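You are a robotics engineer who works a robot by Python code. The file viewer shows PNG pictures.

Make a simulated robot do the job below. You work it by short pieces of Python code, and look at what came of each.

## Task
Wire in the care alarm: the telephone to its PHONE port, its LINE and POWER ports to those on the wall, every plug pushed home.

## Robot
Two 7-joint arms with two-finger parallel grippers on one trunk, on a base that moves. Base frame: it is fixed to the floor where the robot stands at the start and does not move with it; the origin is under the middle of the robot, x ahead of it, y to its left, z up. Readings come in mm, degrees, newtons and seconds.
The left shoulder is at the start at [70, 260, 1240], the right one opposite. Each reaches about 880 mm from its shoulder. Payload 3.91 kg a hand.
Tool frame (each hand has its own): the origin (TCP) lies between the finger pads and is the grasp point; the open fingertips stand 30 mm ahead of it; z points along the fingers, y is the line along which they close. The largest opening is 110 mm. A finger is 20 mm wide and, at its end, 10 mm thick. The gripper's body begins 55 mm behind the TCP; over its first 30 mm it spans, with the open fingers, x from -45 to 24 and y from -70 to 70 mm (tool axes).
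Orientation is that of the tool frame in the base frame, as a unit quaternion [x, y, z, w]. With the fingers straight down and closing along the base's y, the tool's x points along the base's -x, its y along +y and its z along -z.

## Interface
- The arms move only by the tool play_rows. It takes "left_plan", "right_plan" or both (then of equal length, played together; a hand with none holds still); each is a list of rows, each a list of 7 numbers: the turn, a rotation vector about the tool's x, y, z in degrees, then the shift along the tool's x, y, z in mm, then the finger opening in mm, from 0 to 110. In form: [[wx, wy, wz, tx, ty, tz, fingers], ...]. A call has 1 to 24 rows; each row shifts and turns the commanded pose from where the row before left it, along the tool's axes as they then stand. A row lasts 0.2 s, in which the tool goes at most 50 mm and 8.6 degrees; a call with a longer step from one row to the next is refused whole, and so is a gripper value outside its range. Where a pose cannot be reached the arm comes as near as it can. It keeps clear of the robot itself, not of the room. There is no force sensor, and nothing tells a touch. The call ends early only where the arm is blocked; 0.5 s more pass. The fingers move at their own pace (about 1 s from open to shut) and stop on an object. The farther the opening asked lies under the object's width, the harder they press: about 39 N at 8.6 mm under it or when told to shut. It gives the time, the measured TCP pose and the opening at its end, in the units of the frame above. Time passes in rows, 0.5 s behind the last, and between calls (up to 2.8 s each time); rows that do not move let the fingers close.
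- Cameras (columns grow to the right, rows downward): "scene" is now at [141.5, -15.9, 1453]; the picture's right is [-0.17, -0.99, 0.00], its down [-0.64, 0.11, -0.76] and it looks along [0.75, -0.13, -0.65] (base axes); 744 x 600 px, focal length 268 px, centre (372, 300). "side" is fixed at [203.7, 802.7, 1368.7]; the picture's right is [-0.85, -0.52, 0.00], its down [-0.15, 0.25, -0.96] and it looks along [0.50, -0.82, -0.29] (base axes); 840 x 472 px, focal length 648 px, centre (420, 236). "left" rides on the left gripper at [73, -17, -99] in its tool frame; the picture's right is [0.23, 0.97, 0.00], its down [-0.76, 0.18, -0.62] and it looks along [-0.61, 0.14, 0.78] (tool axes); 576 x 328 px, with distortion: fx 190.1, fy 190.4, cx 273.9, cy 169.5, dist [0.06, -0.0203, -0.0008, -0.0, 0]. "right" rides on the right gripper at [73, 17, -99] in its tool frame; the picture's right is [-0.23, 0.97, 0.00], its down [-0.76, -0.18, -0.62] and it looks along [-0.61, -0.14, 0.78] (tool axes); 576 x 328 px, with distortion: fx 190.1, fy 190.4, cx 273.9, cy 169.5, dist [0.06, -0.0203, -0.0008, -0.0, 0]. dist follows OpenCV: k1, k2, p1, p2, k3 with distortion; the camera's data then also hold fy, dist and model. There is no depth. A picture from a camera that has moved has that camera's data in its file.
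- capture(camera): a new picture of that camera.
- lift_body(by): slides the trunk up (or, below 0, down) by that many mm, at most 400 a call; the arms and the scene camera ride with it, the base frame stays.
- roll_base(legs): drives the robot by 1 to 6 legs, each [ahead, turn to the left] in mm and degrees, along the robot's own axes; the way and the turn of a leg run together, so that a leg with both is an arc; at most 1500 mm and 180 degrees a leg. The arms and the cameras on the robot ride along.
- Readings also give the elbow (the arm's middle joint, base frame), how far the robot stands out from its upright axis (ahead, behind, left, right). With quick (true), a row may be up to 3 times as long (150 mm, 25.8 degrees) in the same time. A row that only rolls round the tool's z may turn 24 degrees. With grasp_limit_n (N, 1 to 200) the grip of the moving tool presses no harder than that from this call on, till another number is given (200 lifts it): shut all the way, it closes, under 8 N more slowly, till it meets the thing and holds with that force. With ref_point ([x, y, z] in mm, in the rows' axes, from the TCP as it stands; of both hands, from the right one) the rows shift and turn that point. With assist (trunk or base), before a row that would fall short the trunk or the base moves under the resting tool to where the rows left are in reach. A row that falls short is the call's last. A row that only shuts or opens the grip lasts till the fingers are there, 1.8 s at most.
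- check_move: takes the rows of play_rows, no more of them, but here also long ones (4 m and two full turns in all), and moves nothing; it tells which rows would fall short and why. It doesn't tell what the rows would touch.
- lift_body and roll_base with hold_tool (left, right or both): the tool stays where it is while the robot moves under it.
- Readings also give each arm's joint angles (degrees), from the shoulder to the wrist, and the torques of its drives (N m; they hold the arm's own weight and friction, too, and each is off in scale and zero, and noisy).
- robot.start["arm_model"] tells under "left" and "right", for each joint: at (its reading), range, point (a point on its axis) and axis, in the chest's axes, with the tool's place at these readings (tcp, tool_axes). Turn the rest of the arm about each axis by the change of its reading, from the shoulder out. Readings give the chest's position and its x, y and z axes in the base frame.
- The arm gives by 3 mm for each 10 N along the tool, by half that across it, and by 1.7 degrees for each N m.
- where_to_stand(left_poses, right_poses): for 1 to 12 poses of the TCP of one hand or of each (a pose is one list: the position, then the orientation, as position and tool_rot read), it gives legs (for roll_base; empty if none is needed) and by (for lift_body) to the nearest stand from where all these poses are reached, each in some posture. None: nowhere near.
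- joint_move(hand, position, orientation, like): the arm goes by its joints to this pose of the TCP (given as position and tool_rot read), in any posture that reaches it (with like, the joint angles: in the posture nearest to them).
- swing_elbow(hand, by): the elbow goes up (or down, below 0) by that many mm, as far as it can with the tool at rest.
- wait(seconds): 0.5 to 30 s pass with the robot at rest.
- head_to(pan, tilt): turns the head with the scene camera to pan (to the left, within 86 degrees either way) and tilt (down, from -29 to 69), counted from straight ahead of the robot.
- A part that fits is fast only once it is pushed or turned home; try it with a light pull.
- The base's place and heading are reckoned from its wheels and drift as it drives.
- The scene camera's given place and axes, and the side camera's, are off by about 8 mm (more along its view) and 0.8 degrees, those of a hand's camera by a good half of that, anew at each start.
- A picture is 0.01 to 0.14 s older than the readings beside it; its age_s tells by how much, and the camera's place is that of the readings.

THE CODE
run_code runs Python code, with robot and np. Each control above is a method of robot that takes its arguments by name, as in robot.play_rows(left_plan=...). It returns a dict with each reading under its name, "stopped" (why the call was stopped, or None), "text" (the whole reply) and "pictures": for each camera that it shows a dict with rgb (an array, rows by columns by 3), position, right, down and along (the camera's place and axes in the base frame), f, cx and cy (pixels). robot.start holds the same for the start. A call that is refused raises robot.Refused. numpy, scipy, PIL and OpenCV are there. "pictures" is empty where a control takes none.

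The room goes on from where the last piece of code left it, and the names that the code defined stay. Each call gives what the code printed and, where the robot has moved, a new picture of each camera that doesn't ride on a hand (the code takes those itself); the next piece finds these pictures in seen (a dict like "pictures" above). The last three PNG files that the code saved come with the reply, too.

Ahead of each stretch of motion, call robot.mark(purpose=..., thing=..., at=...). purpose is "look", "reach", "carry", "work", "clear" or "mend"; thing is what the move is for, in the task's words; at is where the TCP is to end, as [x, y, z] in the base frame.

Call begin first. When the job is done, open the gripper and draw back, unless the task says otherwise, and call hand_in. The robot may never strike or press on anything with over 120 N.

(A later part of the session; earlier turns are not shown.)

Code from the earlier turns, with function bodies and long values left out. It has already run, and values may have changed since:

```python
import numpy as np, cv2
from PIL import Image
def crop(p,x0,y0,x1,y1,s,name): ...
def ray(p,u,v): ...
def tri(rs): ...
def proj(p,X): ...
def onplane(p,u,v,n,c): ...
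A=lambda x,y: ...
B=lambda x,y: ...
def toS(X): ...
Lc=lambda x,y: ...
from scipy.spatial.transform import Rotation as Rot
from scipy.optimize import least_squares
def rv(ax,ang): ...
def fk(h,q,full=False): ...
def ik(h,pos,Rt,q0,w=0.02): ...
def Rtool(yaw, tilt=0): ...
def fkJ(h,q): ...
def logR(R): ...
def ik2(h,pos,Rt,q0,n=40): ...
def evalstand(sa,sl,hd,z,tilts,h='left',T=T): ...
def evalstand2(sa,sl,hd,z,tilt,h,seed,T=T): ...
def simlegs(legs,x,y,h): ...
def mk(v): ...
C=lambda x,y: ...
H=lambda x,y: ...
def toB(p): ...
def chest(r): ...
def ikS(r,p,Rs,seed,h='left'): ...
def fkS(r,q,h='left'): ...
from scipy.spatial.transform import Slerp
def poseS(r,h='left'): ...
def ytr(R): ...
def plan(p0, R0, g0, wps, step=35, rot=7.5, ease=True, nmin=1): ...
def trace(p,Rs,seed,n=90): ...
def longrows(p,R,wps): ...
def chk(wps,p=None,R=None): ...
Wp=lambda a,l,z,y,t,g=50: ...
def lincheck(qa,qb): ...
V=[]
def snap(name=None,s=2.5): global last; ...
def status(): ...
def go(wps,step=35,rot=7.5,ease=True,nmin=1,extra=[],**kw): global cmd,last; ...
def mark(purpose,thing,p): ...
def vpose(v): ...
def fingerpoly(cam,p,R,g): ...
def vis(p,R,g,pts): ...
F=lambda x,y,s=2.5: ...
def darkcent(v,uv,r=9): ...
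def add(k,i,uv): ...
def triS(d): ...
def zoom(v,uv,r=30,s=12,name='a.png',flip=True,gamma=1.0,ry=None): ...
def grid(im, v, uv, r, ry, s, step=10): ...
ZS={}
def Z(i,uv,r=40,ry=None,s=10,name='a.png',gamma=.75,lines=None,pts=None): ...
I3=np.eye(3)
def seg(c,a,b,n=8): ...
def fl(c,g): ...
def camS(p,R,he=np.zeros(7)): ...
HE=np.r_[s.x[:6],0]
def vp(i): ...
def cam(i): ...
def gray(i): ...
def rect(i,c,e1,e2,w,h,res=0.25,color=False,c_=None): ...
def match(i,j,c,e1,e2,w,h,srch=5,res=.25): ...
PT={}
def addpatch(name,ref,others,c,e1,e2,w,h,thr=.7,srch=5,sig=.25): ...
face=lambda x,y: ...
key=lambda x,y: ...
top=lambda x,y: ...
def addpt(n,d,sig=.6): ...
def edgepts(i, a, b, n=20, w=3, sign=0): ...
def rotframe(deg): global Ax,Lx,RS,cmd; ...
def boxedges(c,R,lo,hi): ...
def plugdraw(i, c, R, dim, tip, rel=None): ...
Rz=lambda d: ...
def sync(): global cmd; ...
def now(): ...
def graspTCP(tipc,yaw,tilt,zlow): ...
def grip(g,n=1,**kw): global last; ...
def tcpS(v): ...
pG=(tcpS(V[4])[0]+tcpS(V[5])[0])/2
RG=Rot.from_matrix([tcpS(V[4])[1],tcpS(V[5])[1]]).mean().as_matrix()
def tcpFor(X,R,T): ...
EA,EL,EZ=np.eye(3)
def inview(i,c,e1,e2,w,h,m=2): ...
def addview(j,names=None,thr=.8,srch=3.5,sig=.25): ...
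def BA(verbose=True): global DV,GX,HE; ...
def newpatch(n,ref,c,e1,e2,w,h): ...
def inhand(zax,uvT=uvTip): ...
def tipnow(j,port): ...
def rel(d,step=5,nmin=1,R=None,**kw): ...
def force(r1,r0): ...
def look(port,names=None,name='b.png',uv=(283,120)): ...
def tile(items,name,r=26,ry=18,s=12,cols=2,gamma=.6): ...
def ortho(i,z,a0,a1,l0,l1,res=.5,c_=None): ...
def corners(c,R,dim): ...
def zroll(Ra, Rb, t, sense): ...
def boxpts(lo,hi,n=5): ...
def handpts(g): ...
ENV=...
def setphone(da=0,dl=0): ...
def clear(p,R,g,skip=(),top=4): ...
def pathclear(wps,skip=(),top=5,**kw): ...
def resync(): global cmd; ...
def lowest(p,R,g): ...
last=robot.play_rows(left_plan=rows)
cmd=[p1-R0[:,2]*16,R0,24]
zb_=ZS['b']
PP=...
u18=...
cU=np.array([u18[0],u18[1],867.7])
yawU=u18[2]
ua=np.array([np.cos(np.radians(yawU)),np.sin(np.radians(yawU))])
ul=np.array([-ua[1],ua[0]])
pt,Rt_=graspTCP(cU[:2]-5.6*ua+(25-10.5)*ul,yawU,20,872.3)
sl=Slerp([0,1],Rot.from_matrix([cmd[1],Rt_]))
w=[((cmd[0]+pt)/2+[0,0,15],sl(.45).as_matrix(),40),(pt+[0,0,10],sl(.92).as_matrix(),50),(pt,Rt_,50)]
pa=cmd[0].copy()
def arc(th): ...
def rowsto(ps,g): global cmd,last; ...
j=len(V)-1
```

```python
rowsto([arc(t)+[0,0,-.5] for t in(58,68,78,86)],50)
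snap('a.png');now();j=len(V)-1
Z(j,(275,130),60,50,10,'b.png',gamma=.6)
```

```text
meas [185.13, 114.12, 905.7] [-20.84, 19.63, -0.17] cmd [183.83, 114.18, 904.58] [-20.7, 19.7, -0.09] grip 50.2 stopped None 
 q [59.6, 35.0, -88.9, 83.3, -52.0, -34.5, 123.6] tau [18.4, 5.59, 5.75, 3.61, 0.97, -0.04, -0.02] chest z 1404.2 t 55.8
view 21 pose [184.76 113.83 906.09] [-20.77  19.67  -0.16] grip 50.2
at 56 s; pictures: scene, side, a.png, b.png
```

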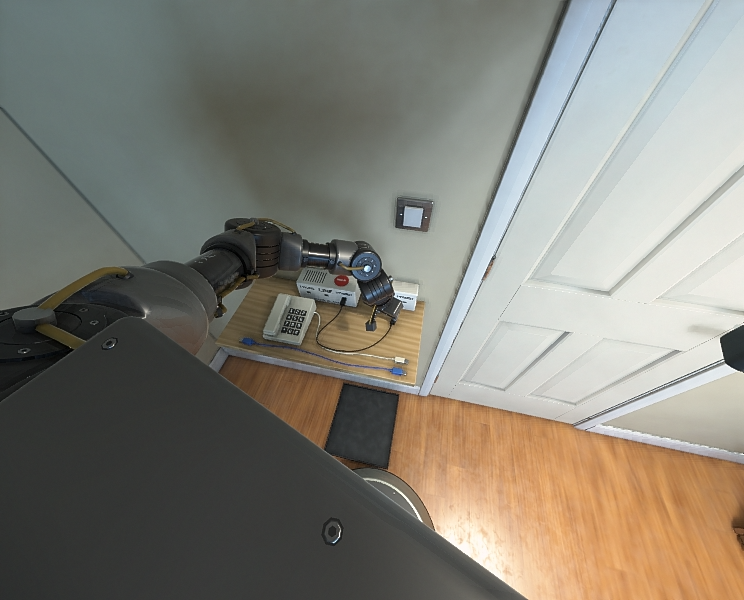

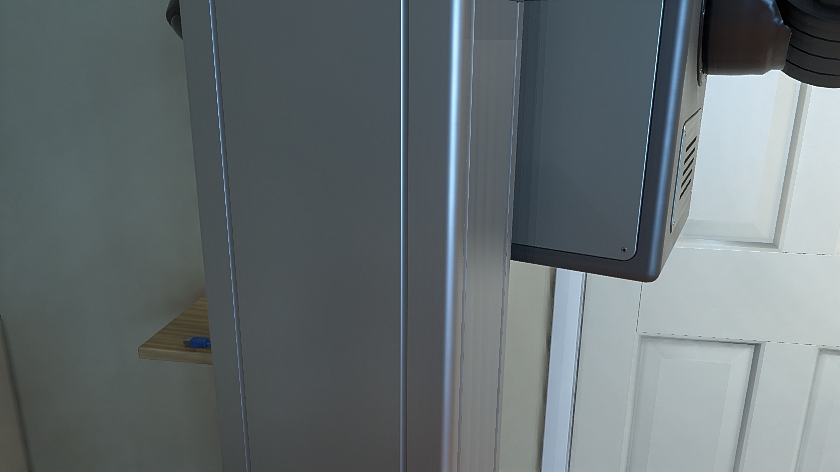

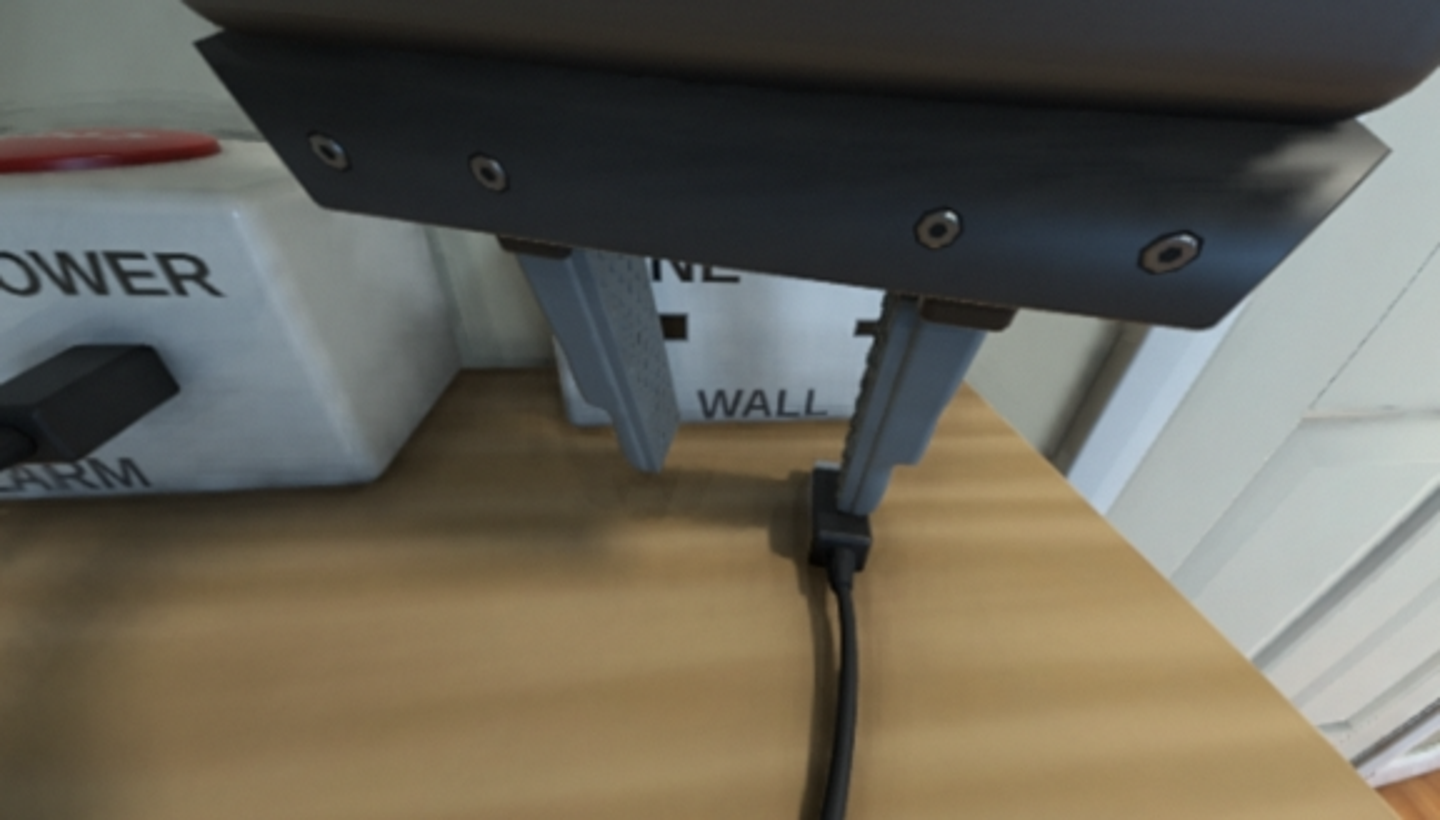

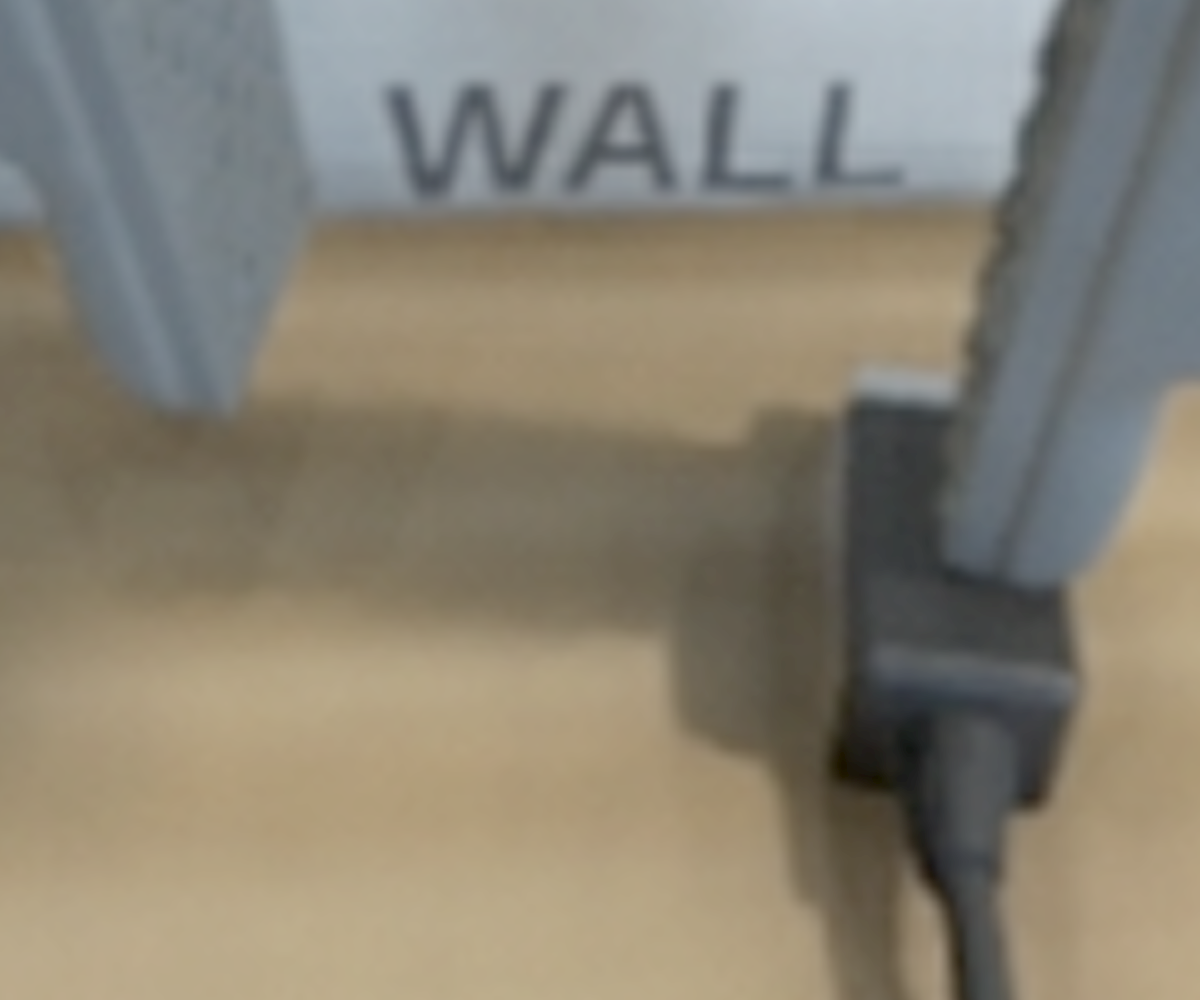

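```python
zb_=ZS['b']
PP=[((0,1,1),zb_(848,398)),((-1,1,1),zb_(864,662)),((-1,-1,1),zb_(1082,678)),((-1,1,-1),zb_(833,780)),((-1,-1,-1),zb_(1046,802))]
def f(v):
    R=Rz(v[2])@rv(EA,np.radians(v[4]));cf=corners(np.array([v[0],v[1],866.3+v[3]]),R,(25.5,15,12.2))
    return np.r_[np.concatenate([proj(cam(21),cf(*k))[0]-uv for k,uv in PP]),v[3]/.7]
s=least_squares(f,[190,85,0,0,0]);print(s.x,s.cost);u21=s.x
cU=np.array([u21[0],u21[1],866.4]);yawU=u21[2]
Z(21,(275,130),60,50,10,'b.png',gamma=.6,lines=plugdraw(21,cU,Rz(yawU),(26,15.5,12.7),(9,12,4.5)))
p,R=vp(21);print('finger low',(p+handpts(50)['f-1']@R.T)[:,2].min())
```

```text
[194.05  83.93 -12.48  -0.1    0.47] 0.7436087378023628
finger low 874.5446514537604
at 56 s; pictures: b.png
```

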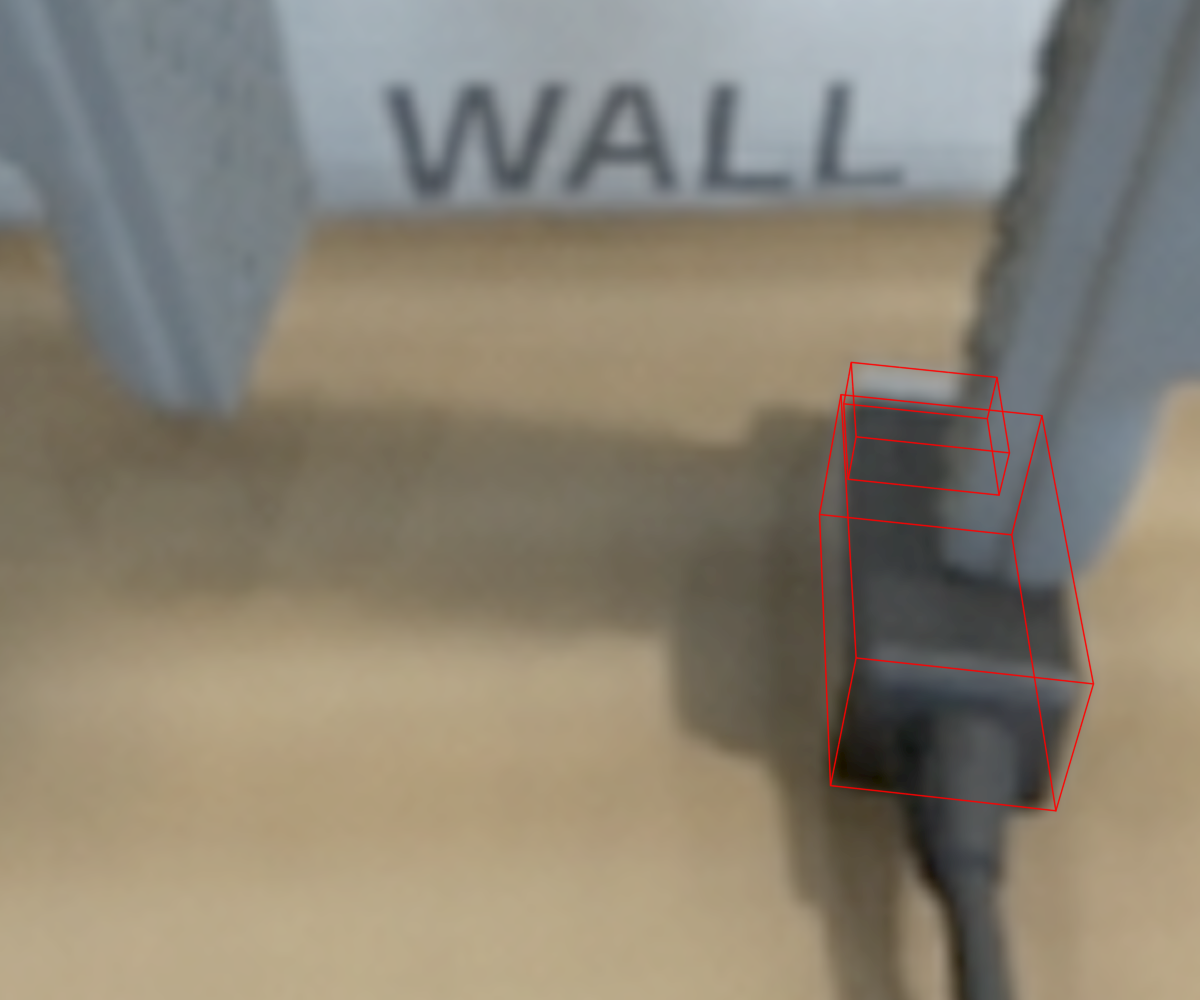

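```python
resync()
ua=np.array([np.cos(np.radians(yawU)),np.sin(np.radians(yawU))]);ul=np.array([-ua[1],ua[0]])
pg,Rg=graspTCP(cU[:2]-14.5*ua,yawU,22,861.2);print(pg,clear(pg,Rg,30))
mark('reach',"power lead's wall plug",pg)
sl=Slerp([0,1],Rot.from_matrix([cmd[1],Rg]))
w=[(np.r_[cmd[0][:2]*.55+pg[:2]*.45,cmd[0][2]+3],sl(.5).as_matrix(),44),(np.r_[pg[:2]+1.5*ul,cmd[0][2]],Rg,34),(pg,Rg,30)]
go(w,step=8,rot=5)
snap();now();j=len(V)-1;addview(j);BA(False)
print(vp(j)[0]-pg)
Z(j,(283,140),50,45,11,'b.png',gamma=.6,lines=plugdraw(j,cU,Rz(yawU),(26,15.5,12.7),(9,12,4.5)))
```

```text
[168.92  89.49 892.76] [(1.2, 'f+1', 'shelf'), (1.2, 'f-1', 'shelf'), (39.3, 'f+1', 'wbox'), (42.9, 'box', 'wbox')]
7 rows
meas [167.92, 89.05, 891.4] [-12.2, 21.99, 0.14] cmd [168.92, 89.49, 892.76] [-12.48, 22.0, 0.0] grip 30.6 stopped None 
 q [57.4, 30.6, -89.1, 82.9, -52.4, -42.2, 134.4] tau [18.63, 4.86, 5.82, 3.97, 0.81, -0.33, 0.13] chest z 1405.2 t 57.7
view 22 pose [167.42  88.85 891.98] [-12.19  21.97   0.06] grip 30.6
22 POWER:0.00 X tRM:0.95[-0.2, 0.0]
[-1.49 -0.66 -0.79]
at 58 s; pictures: scene, side, b.png
```

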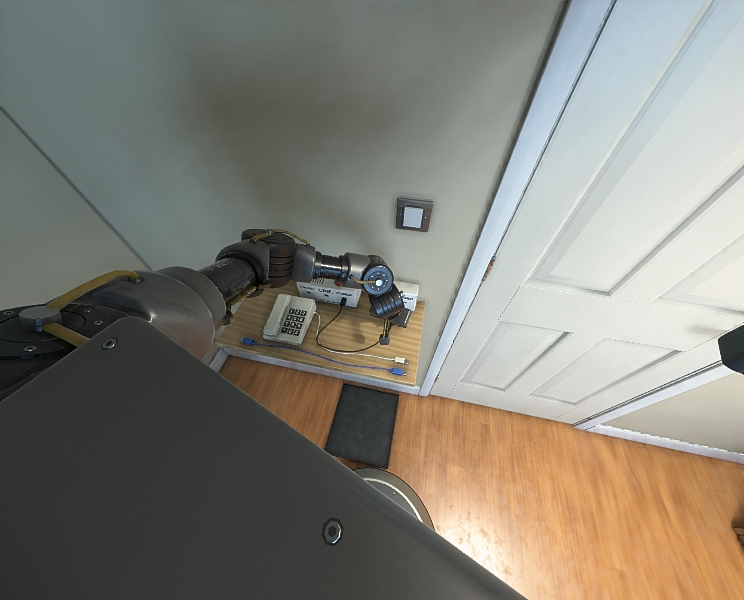

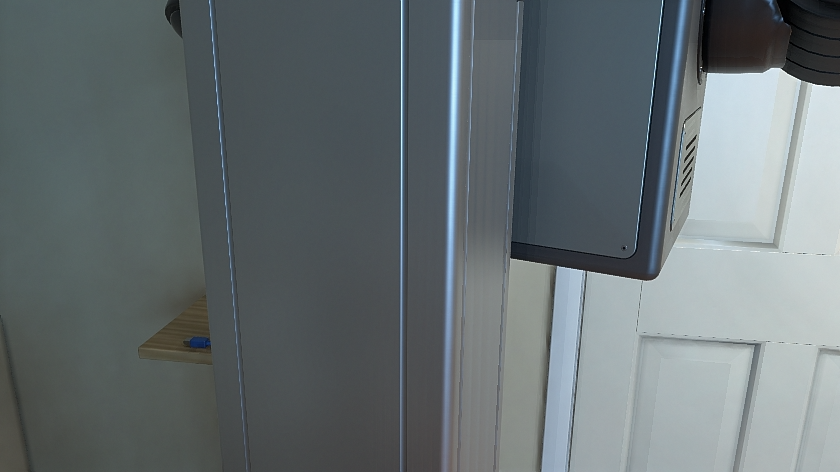

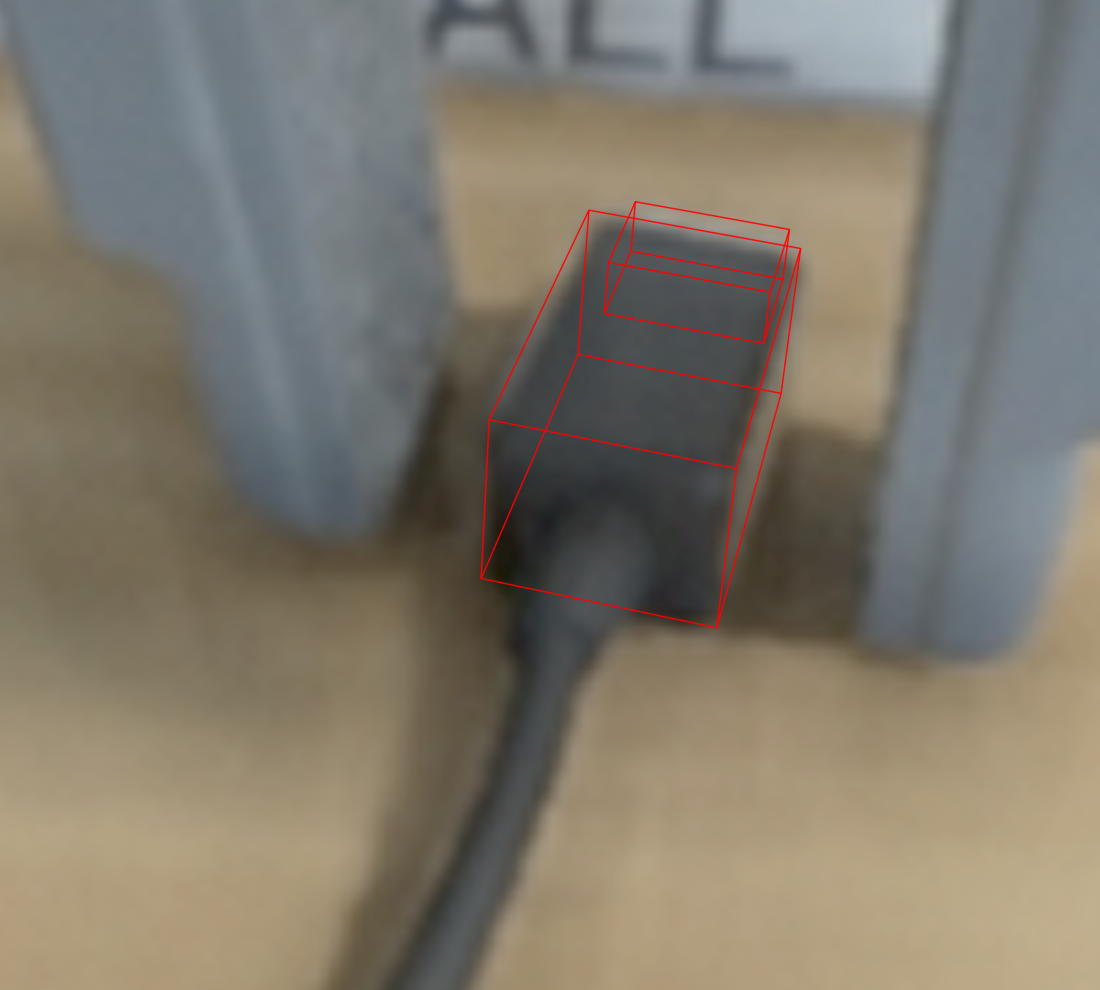

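```python
grip(0)
snap();now();j=len(V)-1;addview(j,['tRM']);BA(False)
def grabbed(js,front,zax):
    global pG,RG,Tfront
    pG=np.mean([vp(i)[0] for i in js],0);RG=Rot.from_matrix([vp(i)[1] for i in js]).mean().as_matrix()
    T=RG.T@(np.r_[front[:2],zax]-pG);print('lateral before centring',T[1]);T[1]=0;Tfront=T
    y=RG[:,1];u=np.cross(y,EZ);u/=np.linalg.norm(u)
    if u@(RG@T)<0: u=-u
    return T,RG.T@np.c_[u,np.cross(EZ,u),EZ]
TF,RP=grabbed([22,23],cU+np.r_[-.5*ua,0],866.4)
tipL=9.5;Ttip=TF+RP[:,0]*tipL;print(pG,ytr(RG),TF,Ttip)
dimU=(26,15.5,12.7);tipU=(9.5,12,4.5)
Z(j,(283,140),50,45,11,'b.png',gamma=.6,lines=plugdraw(camS(np.zeros(3),I3,HE),TF,RP,dimU,tipU))
Ri=RP.T;print(ytr(Ri))
pre=tcpFor(PT['WPOWER']+[-14,0,0],Ri,Ttip);fin=tcpFor(PT['WPOWER']+[tipL,0,0],Ri,Ttip);print(pre,clear(fin,Ri,30,top=6))
cmd=[pG.copy(),RG.copy(),0]
mark('carry',"power lead's plug to the wall's POWER port",fin)
sl=Slerp([0,1],Rot.from_matrix([RG,Ri]))
go([(pG+[1,-4,16],sl(.3).as_matrix(),0),(pre+[-4,3,-1],sl(.9).as_matrix(),0),(pre,Ri,0)],step=12,rot=5)
r8=last
X=look('WPOWER',['WLINE','WPOWER','tWLINE','tWPO','tRM'],name='c.png',uv=(283,160))
Image.fromarray(V[-1]['rgb'][::-1,::-1]).resize((1440,820),Image.BICUBIC).save('a.png')
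```

```text
meas [167.9, 88.73, 891.3] [-12.21, 22.07, 0.06] cmd [168.92, 89.49, 892.76] [-12.48, 22.0, 0.0] grip 14.9 stopped None 
 q [57.3, 30.5, -89.1, 82.9, -52.4, -42.2, 134.3] tau [18.33, 5.14, 6.03, 3.48, 0.84, -0.16, 0.05] chest z 1405.2 t 58.2
view 23 pose [167.45  88.5  891.87] [-12.2   22.     0.01] grip 14.9
23 tRM:0.95[-0.1, 0.0]
lateral before centring 0.9840719338030633
[167.44  88.66 891.92] [-12.19  21.99   0.03] [-15.02   0.    33.59] [-23.83   0.    37.14]
[-0.   21.99  0.03]
[183.72  62.52 926.76] [(5.9, 'f+1', 'wbox'), (5.9, 'f-1', 'wbox'), (35.2, 'f+1', 'shelf'), (35.2, 'f-1', 'shelf'), (50.7, 'box', 'wbox'), (51.0, 'rail', 'wbox')]
6 rows
meas [183.46, 63.42, 927.1] [-0.39, 22.19, 0.06] cmd [183.72, 62.52, 926.76] [-0.0, 21.99, 0.03] grip 14.9 stopped None 
 q [59.7, 24.8, -82.9, 78.8, -66.3, -45.7, 151.0] tau [20.35, 3.23, 6.7, 3.64, 0.77, -0.25, 0.09] chest z 1405.2 t 59.9
24 WLINE:0.98[-0.8, 0.3] tRM:0.95[-1.8, 0.7]
24 WLINE:0.98[0.1, 0.1] tRM:0.95[-0.2, 0.2]
tip [219.5   63.45 901.54] tip-port [-14.05   0.69   0.16] ytr [-0.43 22.2   0.1 ]
at 60 s; pictures: scene, side, b.png, c.png, a.png
```

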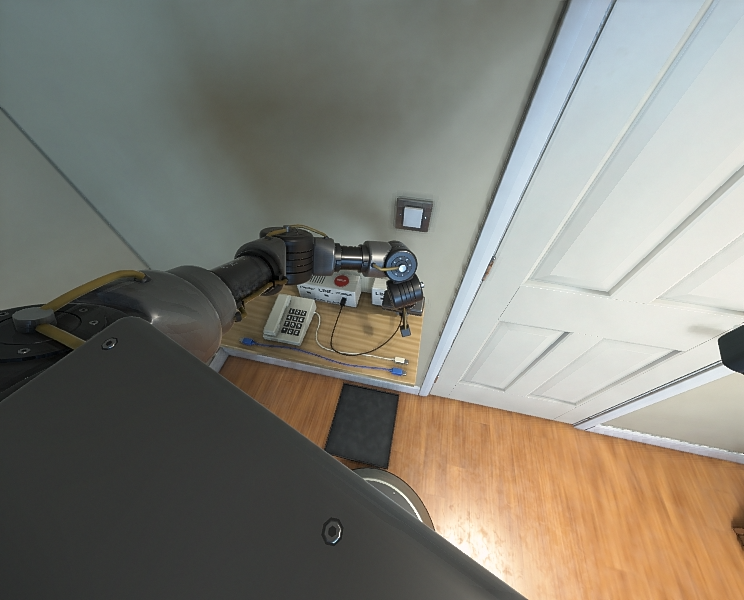

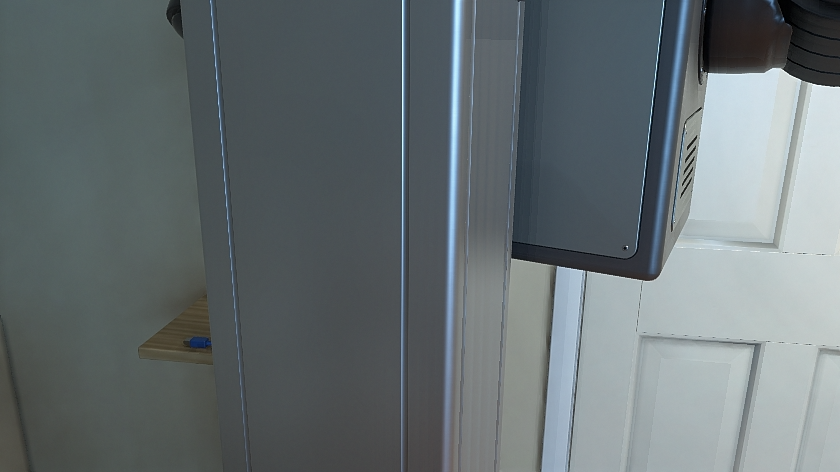

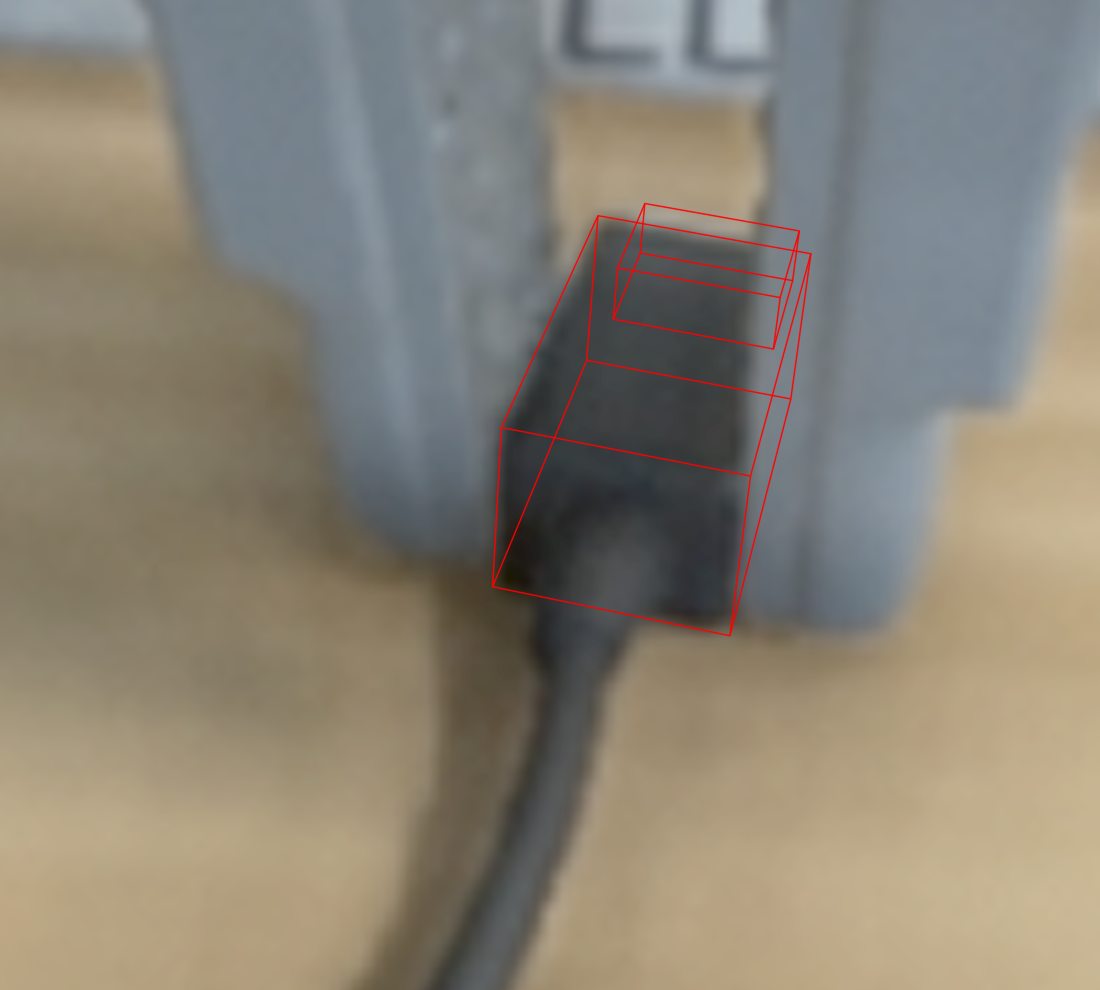

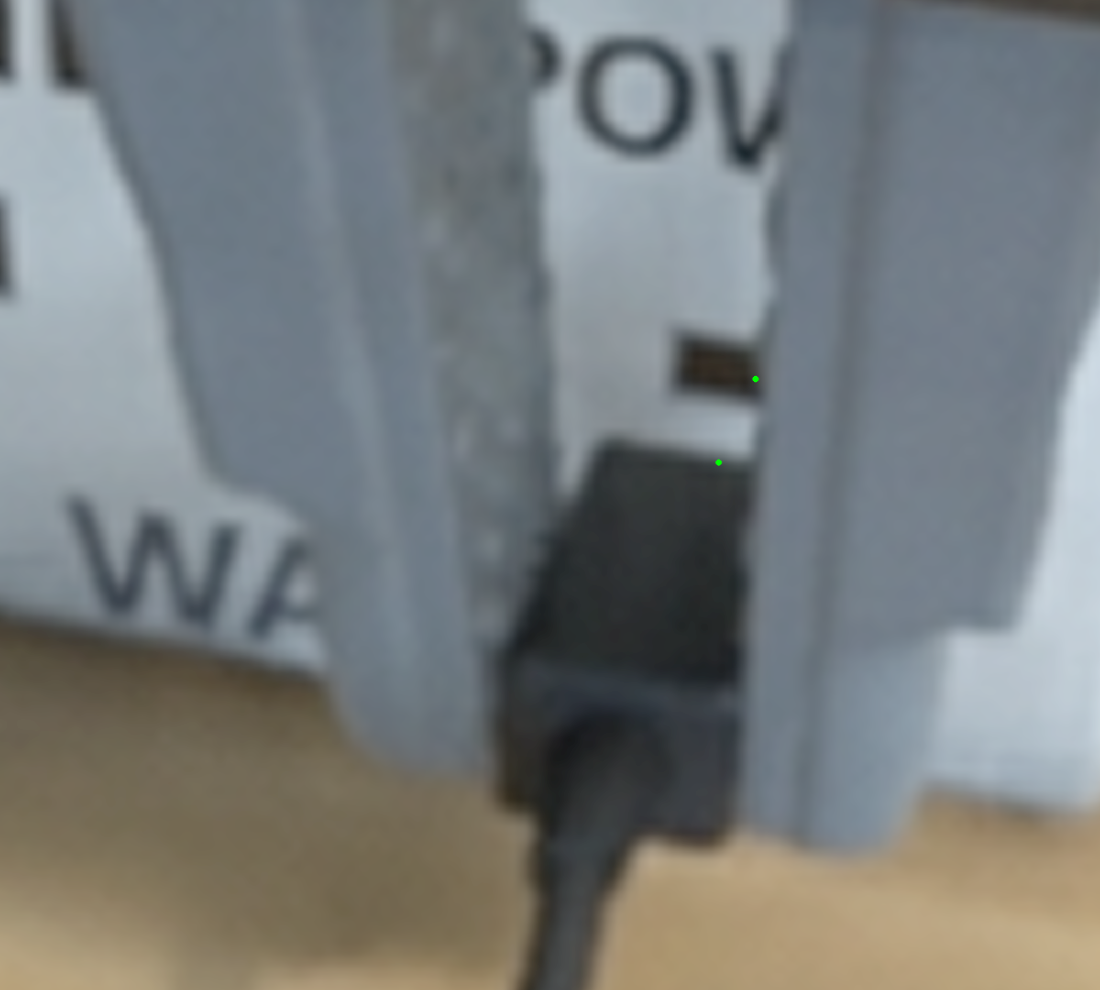

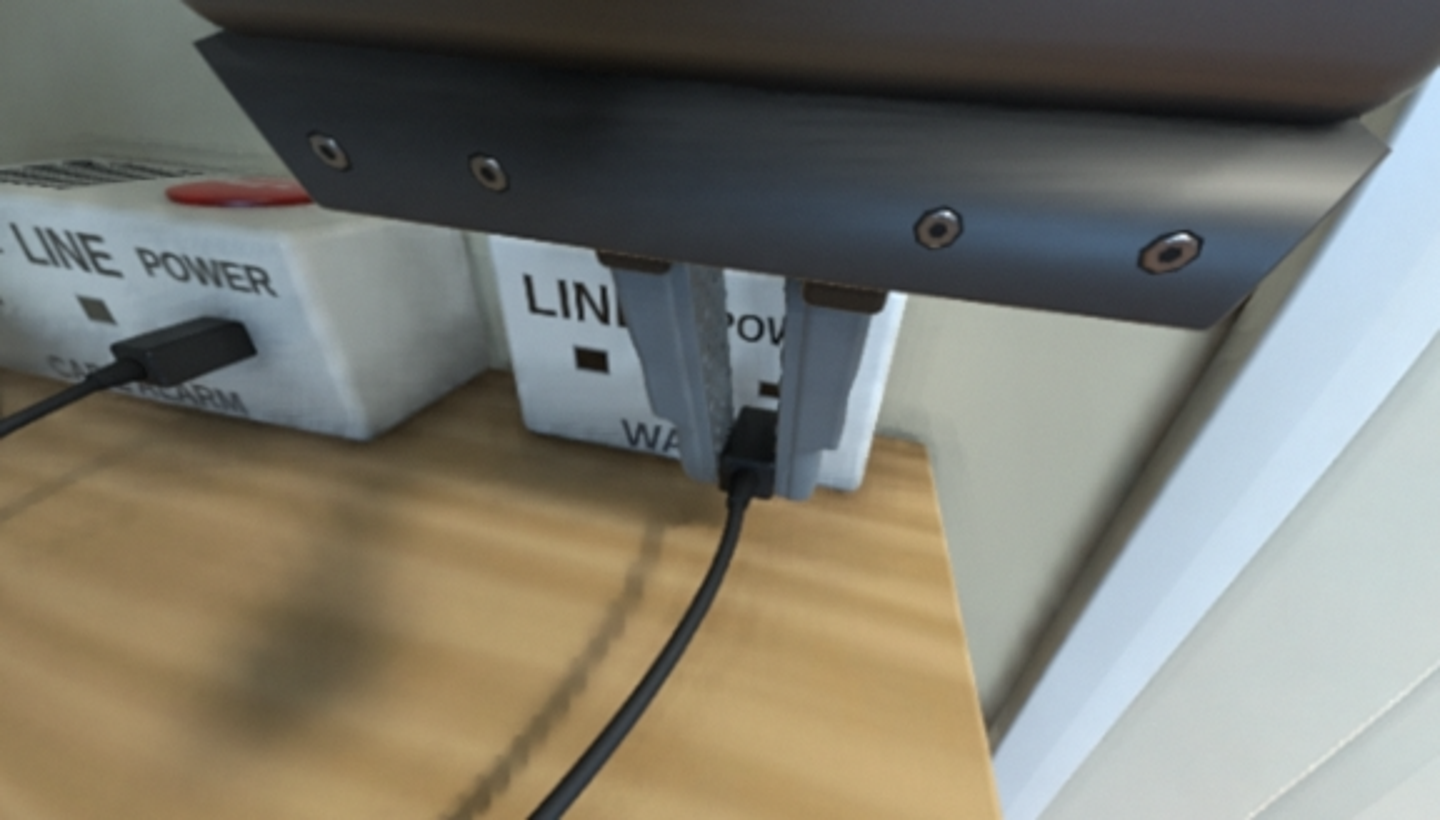

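```python
j=len(V)-1
def onface(i,uv,a): return onplane(cam(i),*uv,EA,a)
newpatch('wLI',j,onface(j,F(553,297),233.9),-EL,-EZ,11,10)
newpatch('wO',j,onface(j,ZS['c'](635,97),233.7),-EL,-EZ,5,6.5)
newpatch('wW',j,onface(j,F(640,436),233.8),-EL,-EZ,7,6)
for jj in(1,15,19,20,21,22,23): addview(jj,['wLI','wO','wW'])
addview(j,['LINE','tWER','tLI'])
BA();X=tipnow(j,'WPOWER')
WN=['WLINE','wLI','wO','wW','tRM','LINE','tWER','tLI']
def aim(port,depth,lead=5):
    # correct pose from the last view so that the plug is on the port's axis, tip `depth` inside
    p,R=vp(len(V)-1);dR=RP.T@R.T
    d=tcpFor(PT[port]+[depth,0,0],RP.T,Ttip)-p
    return cmd[0]+d,dR@cmd[1]
pn,Rn=aim('WPOWER',5)
mark('work',"power lead's plug into the wall's POWER port",pn+[5,0,0])
go([(pn+[-10,0,0],Rn,0),(pn,Rn,0)],step=4,ease=False)
print('F',force(last,r8))
X=look('WPOWER',WN,name='c.png',uv=(283,160))
```

```text
1 wLI:0.97[-0.2, -0.1] wO:0.87[-0.3, 0.1] wW:0.83[-0.3, 0.4]
15 wO:0.97[-0.1, 0.1]
19
20
21 wW:0.98[-0.2, -0.8]
22
23
24 LINE:0.99[-0.2, 0.2] tWER:0.95[0.0, 0.3]
HE [-3.09  0.77  6.84  0.25 -0.06  0.4   0.01] +- [0.25 0.16 0.59 0.06 0.05 0.04 0.13] GX [  0.83   9.53  29.72  24.74 -64.88  44.75  24.52 -56.84]
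{'fing': 0.52, 'scr': 0.61, 'rail': 0.29, 'fe': 0.26, 'prior': 0.59, 'dv': 0.67, 'v0': 0.42, 'v1': 0.27, 'v2': 0.21, 'v3': 0.17, 'v6': 0.39, 'v7': 0.2, 'v8': 0.21, 'v9': 0.29, 'v10': 0.23, 'v11': 0.23, 'v12': 0.35, 'v13': 0.15, 'v14': 0.37, 'v15': 0.32, 'v19': 0.53, 'v21': 0.45, 'v22': 0.04, 'v23': 0.03, 'v24': 0.18, 'lvl': 0.55, 'lin': 0.11}
dv 21 [-0.22  0.01 -0.34 -0.    0.01  0.  ]
dv 22 [-0.04  0.04  0.03  0.   -0.    0.01]
dv 23 [-0.03  0.03  0.02  0.   -0.    0.  ]
dv 24 [ 0.41 -0.32  0.01  0.01 -0.   -0.06]
PHONE [209.41 380.73 901.68] [0.3  0.29 0.58]
LINE [209.21 318.88 901.66] [0.27 0.22 0.56]
POWER [209.03 257.04 901.65] [0.28 0.21 0.58]
WLINE [233.78 134.93 901.65] [0.28 0.22 0.53]
WPOWER [233.57  62.79 901.45] [0.37 0.34 0.54]
tip [219.57  63.48 901.58] tip-port [-14.     0.68   0.13] ytr [-0.44 22.19  0.11]
5 rows
meas [200.93, 62.79, 926.0] [-0.06, 22.12, 0.09] cmd [202.82, 61.59, 926.76] [0.44, 21.78, -0.04] grip 14.9 stopped None 
 q [61.2, 23.9, -84.2, 74.5, -63.9, -42.9, 148.4] tau [22.12, 3.0, 6.73, 3.12, 1.16, -0.77, 0.11] chest z 1405.0 t 61.3
F [ 2.81 -0.34  0.21]
25 WLINE:0.98[-0.3, 0.1] wLI:0.99[-0.4, -0.1] wW:0.98[-0.4, -0.0] tRM:0.96[0.2, -0.3] LINE:0.99[0.4, -0.1] tWER:0.93[0.1, 0.2]
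25 WLINE:0.98[-0.0, 0.1] wLI:0.99[-0.1, -0.1] wW:0.98[-0.1, 0.0] tRM:0.96[0.1, -0.2] LINE:0.98[0.2, 0.0] tWER:0.94[0.1, 0.2]
tip [236.98  62.71 900.87] tip-port [ 3.44 -0.16 -0.63] ytr [ 0.07 22.12  0.11]
at 61 s; pictures: scene, side, c.png
```

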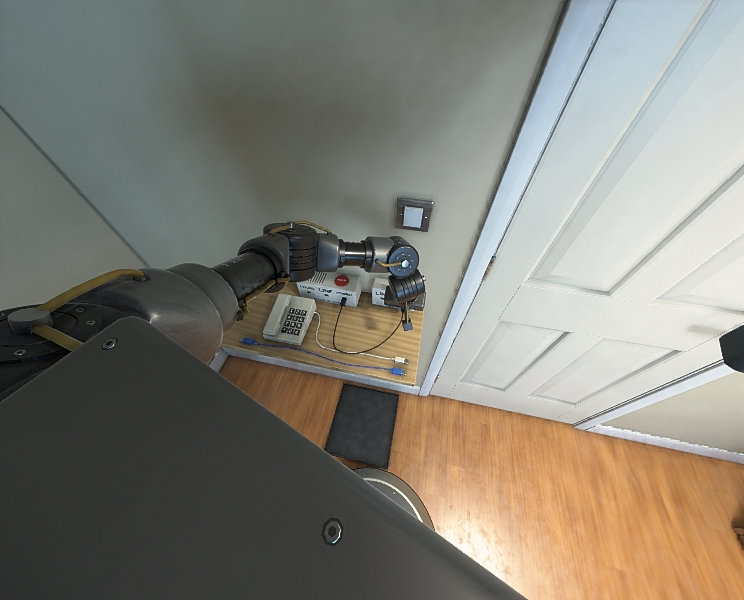

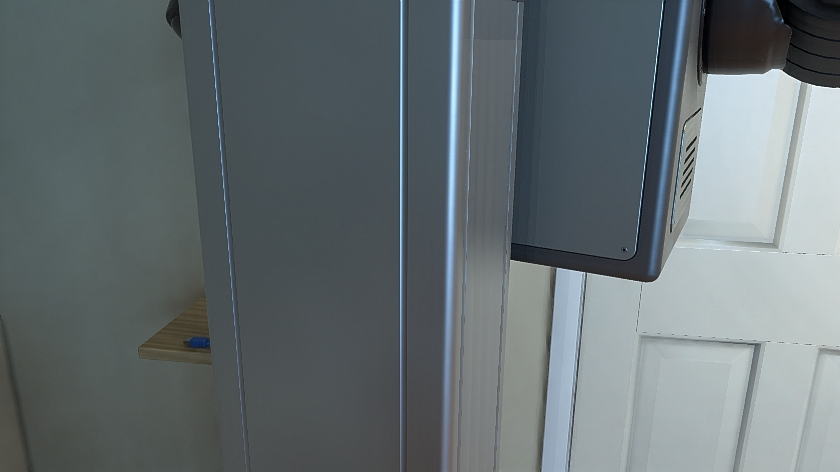

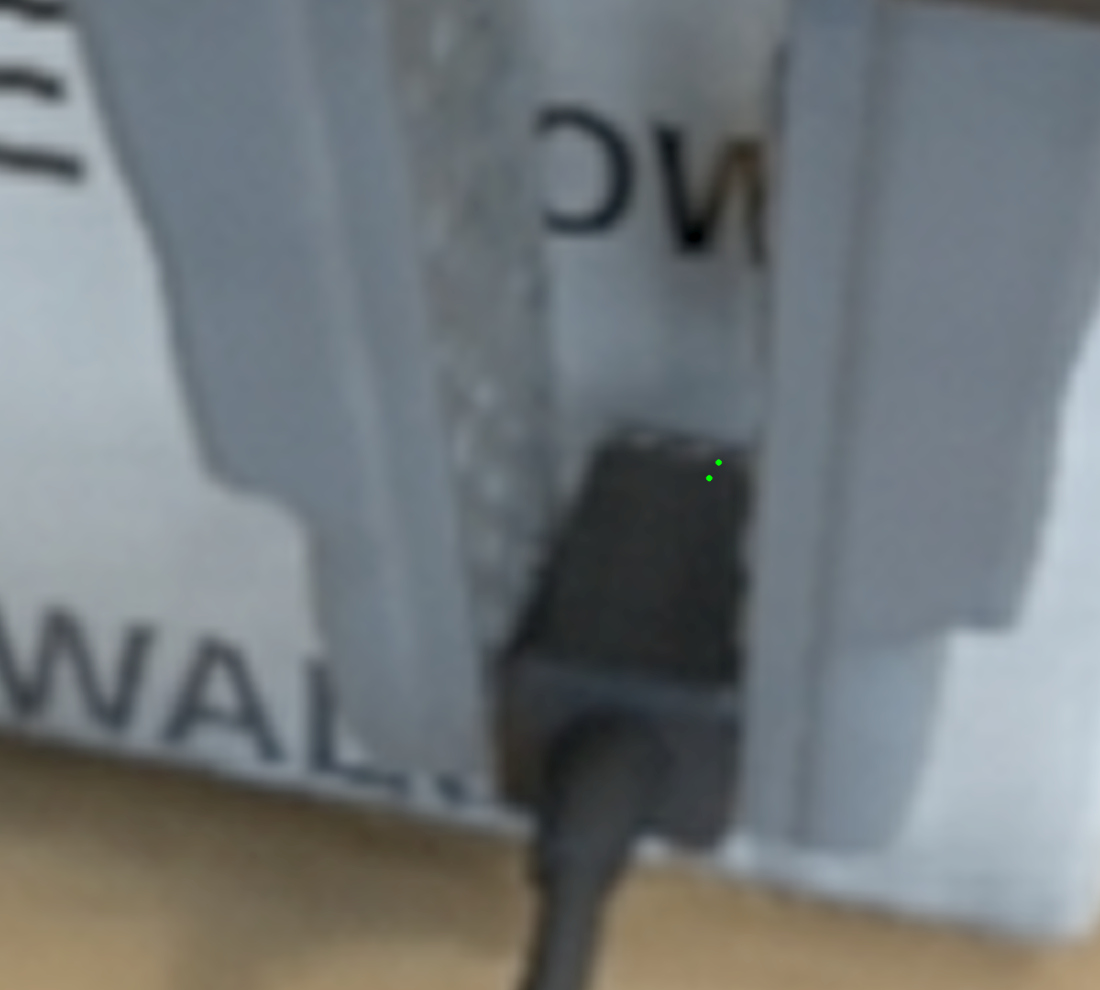

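```python
rel([13.5,0,0.3],step=3)
print('F',force(last,r8))
X=look('WPOWER',WN,name='c.png',uv=(283,160))
```

```text
5 rows
meas [209.58, 63.1, 927.4] [-0.42, 21.35, 0.05] cmd [216.32, 61.59, 927.06] [0.44, 21.78, -0.04] grip 14.9 stopped None 
 q [61.7, 23.5, -84.0, 71.9, -63.2, -40.9, 145.9] tau [29.55, 7.0, 8.92, 0.67, 2.66, -2.69, 0.11] chest z 1404.6 t 62.4
F [13.62  0.02  2.95]
26 WLINE:0.98[0.1, -0.4] wLI:0.99[0.2, -0.4] wW:0.98[0.0, -0.7] tRM:0.94[1.3, -1.0] tWER:0.93[1.2, -0.2]
26 WLINE:0.98[-0.0, 0.0] wLI:0.99[-0.0, -0.0] wW:0.98[-0.1, -0.1] tRM:0.94[0.0, -0.2] tWER:0.93[0.1, 0.3]
tip [243.77  63.09 901.01] tip-port [10.2   0.2  -0.55] ytr [-0.32 21.35  0.06]
at 62 s; pictures: scene, side, c.png
```

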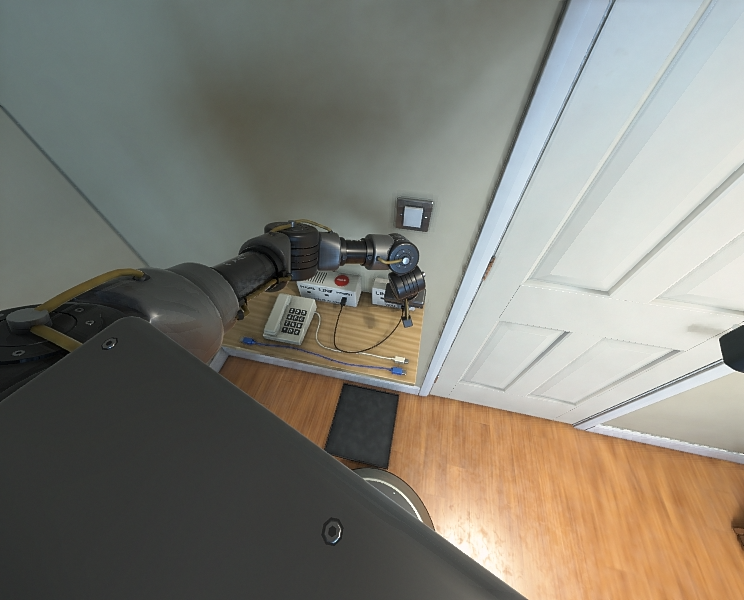

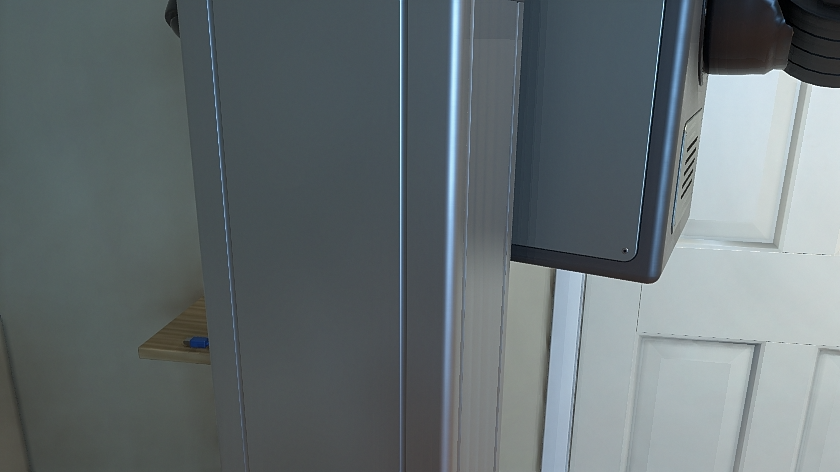

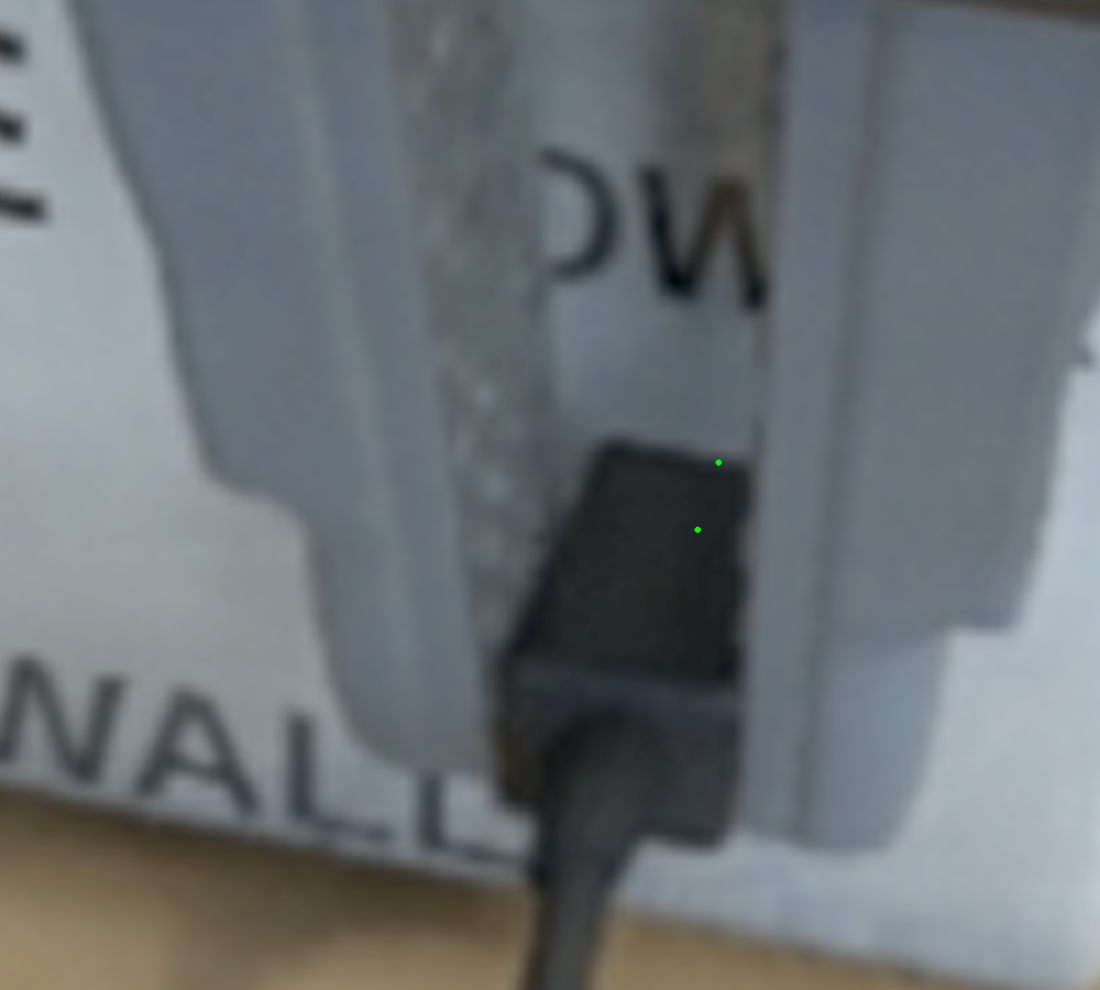

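```python
rel([2.5,0,0],step=3)
print('F',force(last,r8))
X=look('WPOWER',WN,name='b.png',uv=(283,160))
rel([-14.5,0.3,-0.5],step=4)
print('F',force(last,r8))
X=look('WPOWER',WN,name='c.png',uv=(283,160))
crop(robot.capture(camera='scene')['pictures']['scene'],205,255,435,395,6,'a.png')
```

```text
1 rows
meas [209.68, 63.06, 927.5] [-0.24, 20.97, 0.16] cmd [218.82, 61.59, 927.06] [0.44, 21.78, -0.04] grip 14.9 stopped None 
 q [61.7, 23.3, -83.9, 71.2, -63.2, -40.5, 145.5] tau [29.85, 7.81, 8.95, 0.63, 3.33, -3.21, 0.1] chest z 1403.9 t 62.9
F [17.95 -0.88  0.68]
27 WLINE:0.98[0.2, -0.4] wLI:0.99[0.2, -0.4] wW:0.98[0.1, -0.7] tRM:0.95[0.3, -0.5] tWER:0.93[0.5, -0.1]
27 WLINE:0.98[0.0, -0.0] wLI:0.99[0.0, -0.0] wW:0.98[-0.0, -0.2] tRM:0.95[-0.2, -0.0] tWER:0.94[0.1, 0.3]
tip [244.17  63.18 900.87] tip-port [10.58  0.29 -0.73] ytr [-0.26 21.03  0.15]
4 rows
meas [206.89, 63.03, 926.2] [0.19, 22.53, -0.11] cmd [204.32, 61.89, 926.56] [0.44, 21.78, -0.04] grip 14.9 stopped None 
 q [61.1, 24.1, -83.7, 74.0, -63.2, -43.1, 147.3] tau [17.81, 2.86, 5.01, 3.91, -0.09, 0.24, 0.1] chest z 1404.5 t 64.0
F [-3.94  1.67 -1.02]
28 WLINE:0.98[-0.7, 1.0] wLI:0.99[-0.8, 0.9] wW:0.98[-0.6, 1.0] tRM:0.97[-1.5, 1.3] tWER:0.94[-1.6, 1.3]
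28 WLINE:0.98[-0.0, 0.1] wLI:0.99[-0.1, 0.0] wW:0.98[-0.1, -0.1] tRM:0.97[0.1, -0.1] tWER:0.94[-0.0, 0.3]
tip [243.65  63.19 901.  ] tip-port [10.12  0.27 -0.54] ytr [ 0.16 22.52 -0.11]
at 64 s; pictures: scene, side, b.png, c.png, a.png
```

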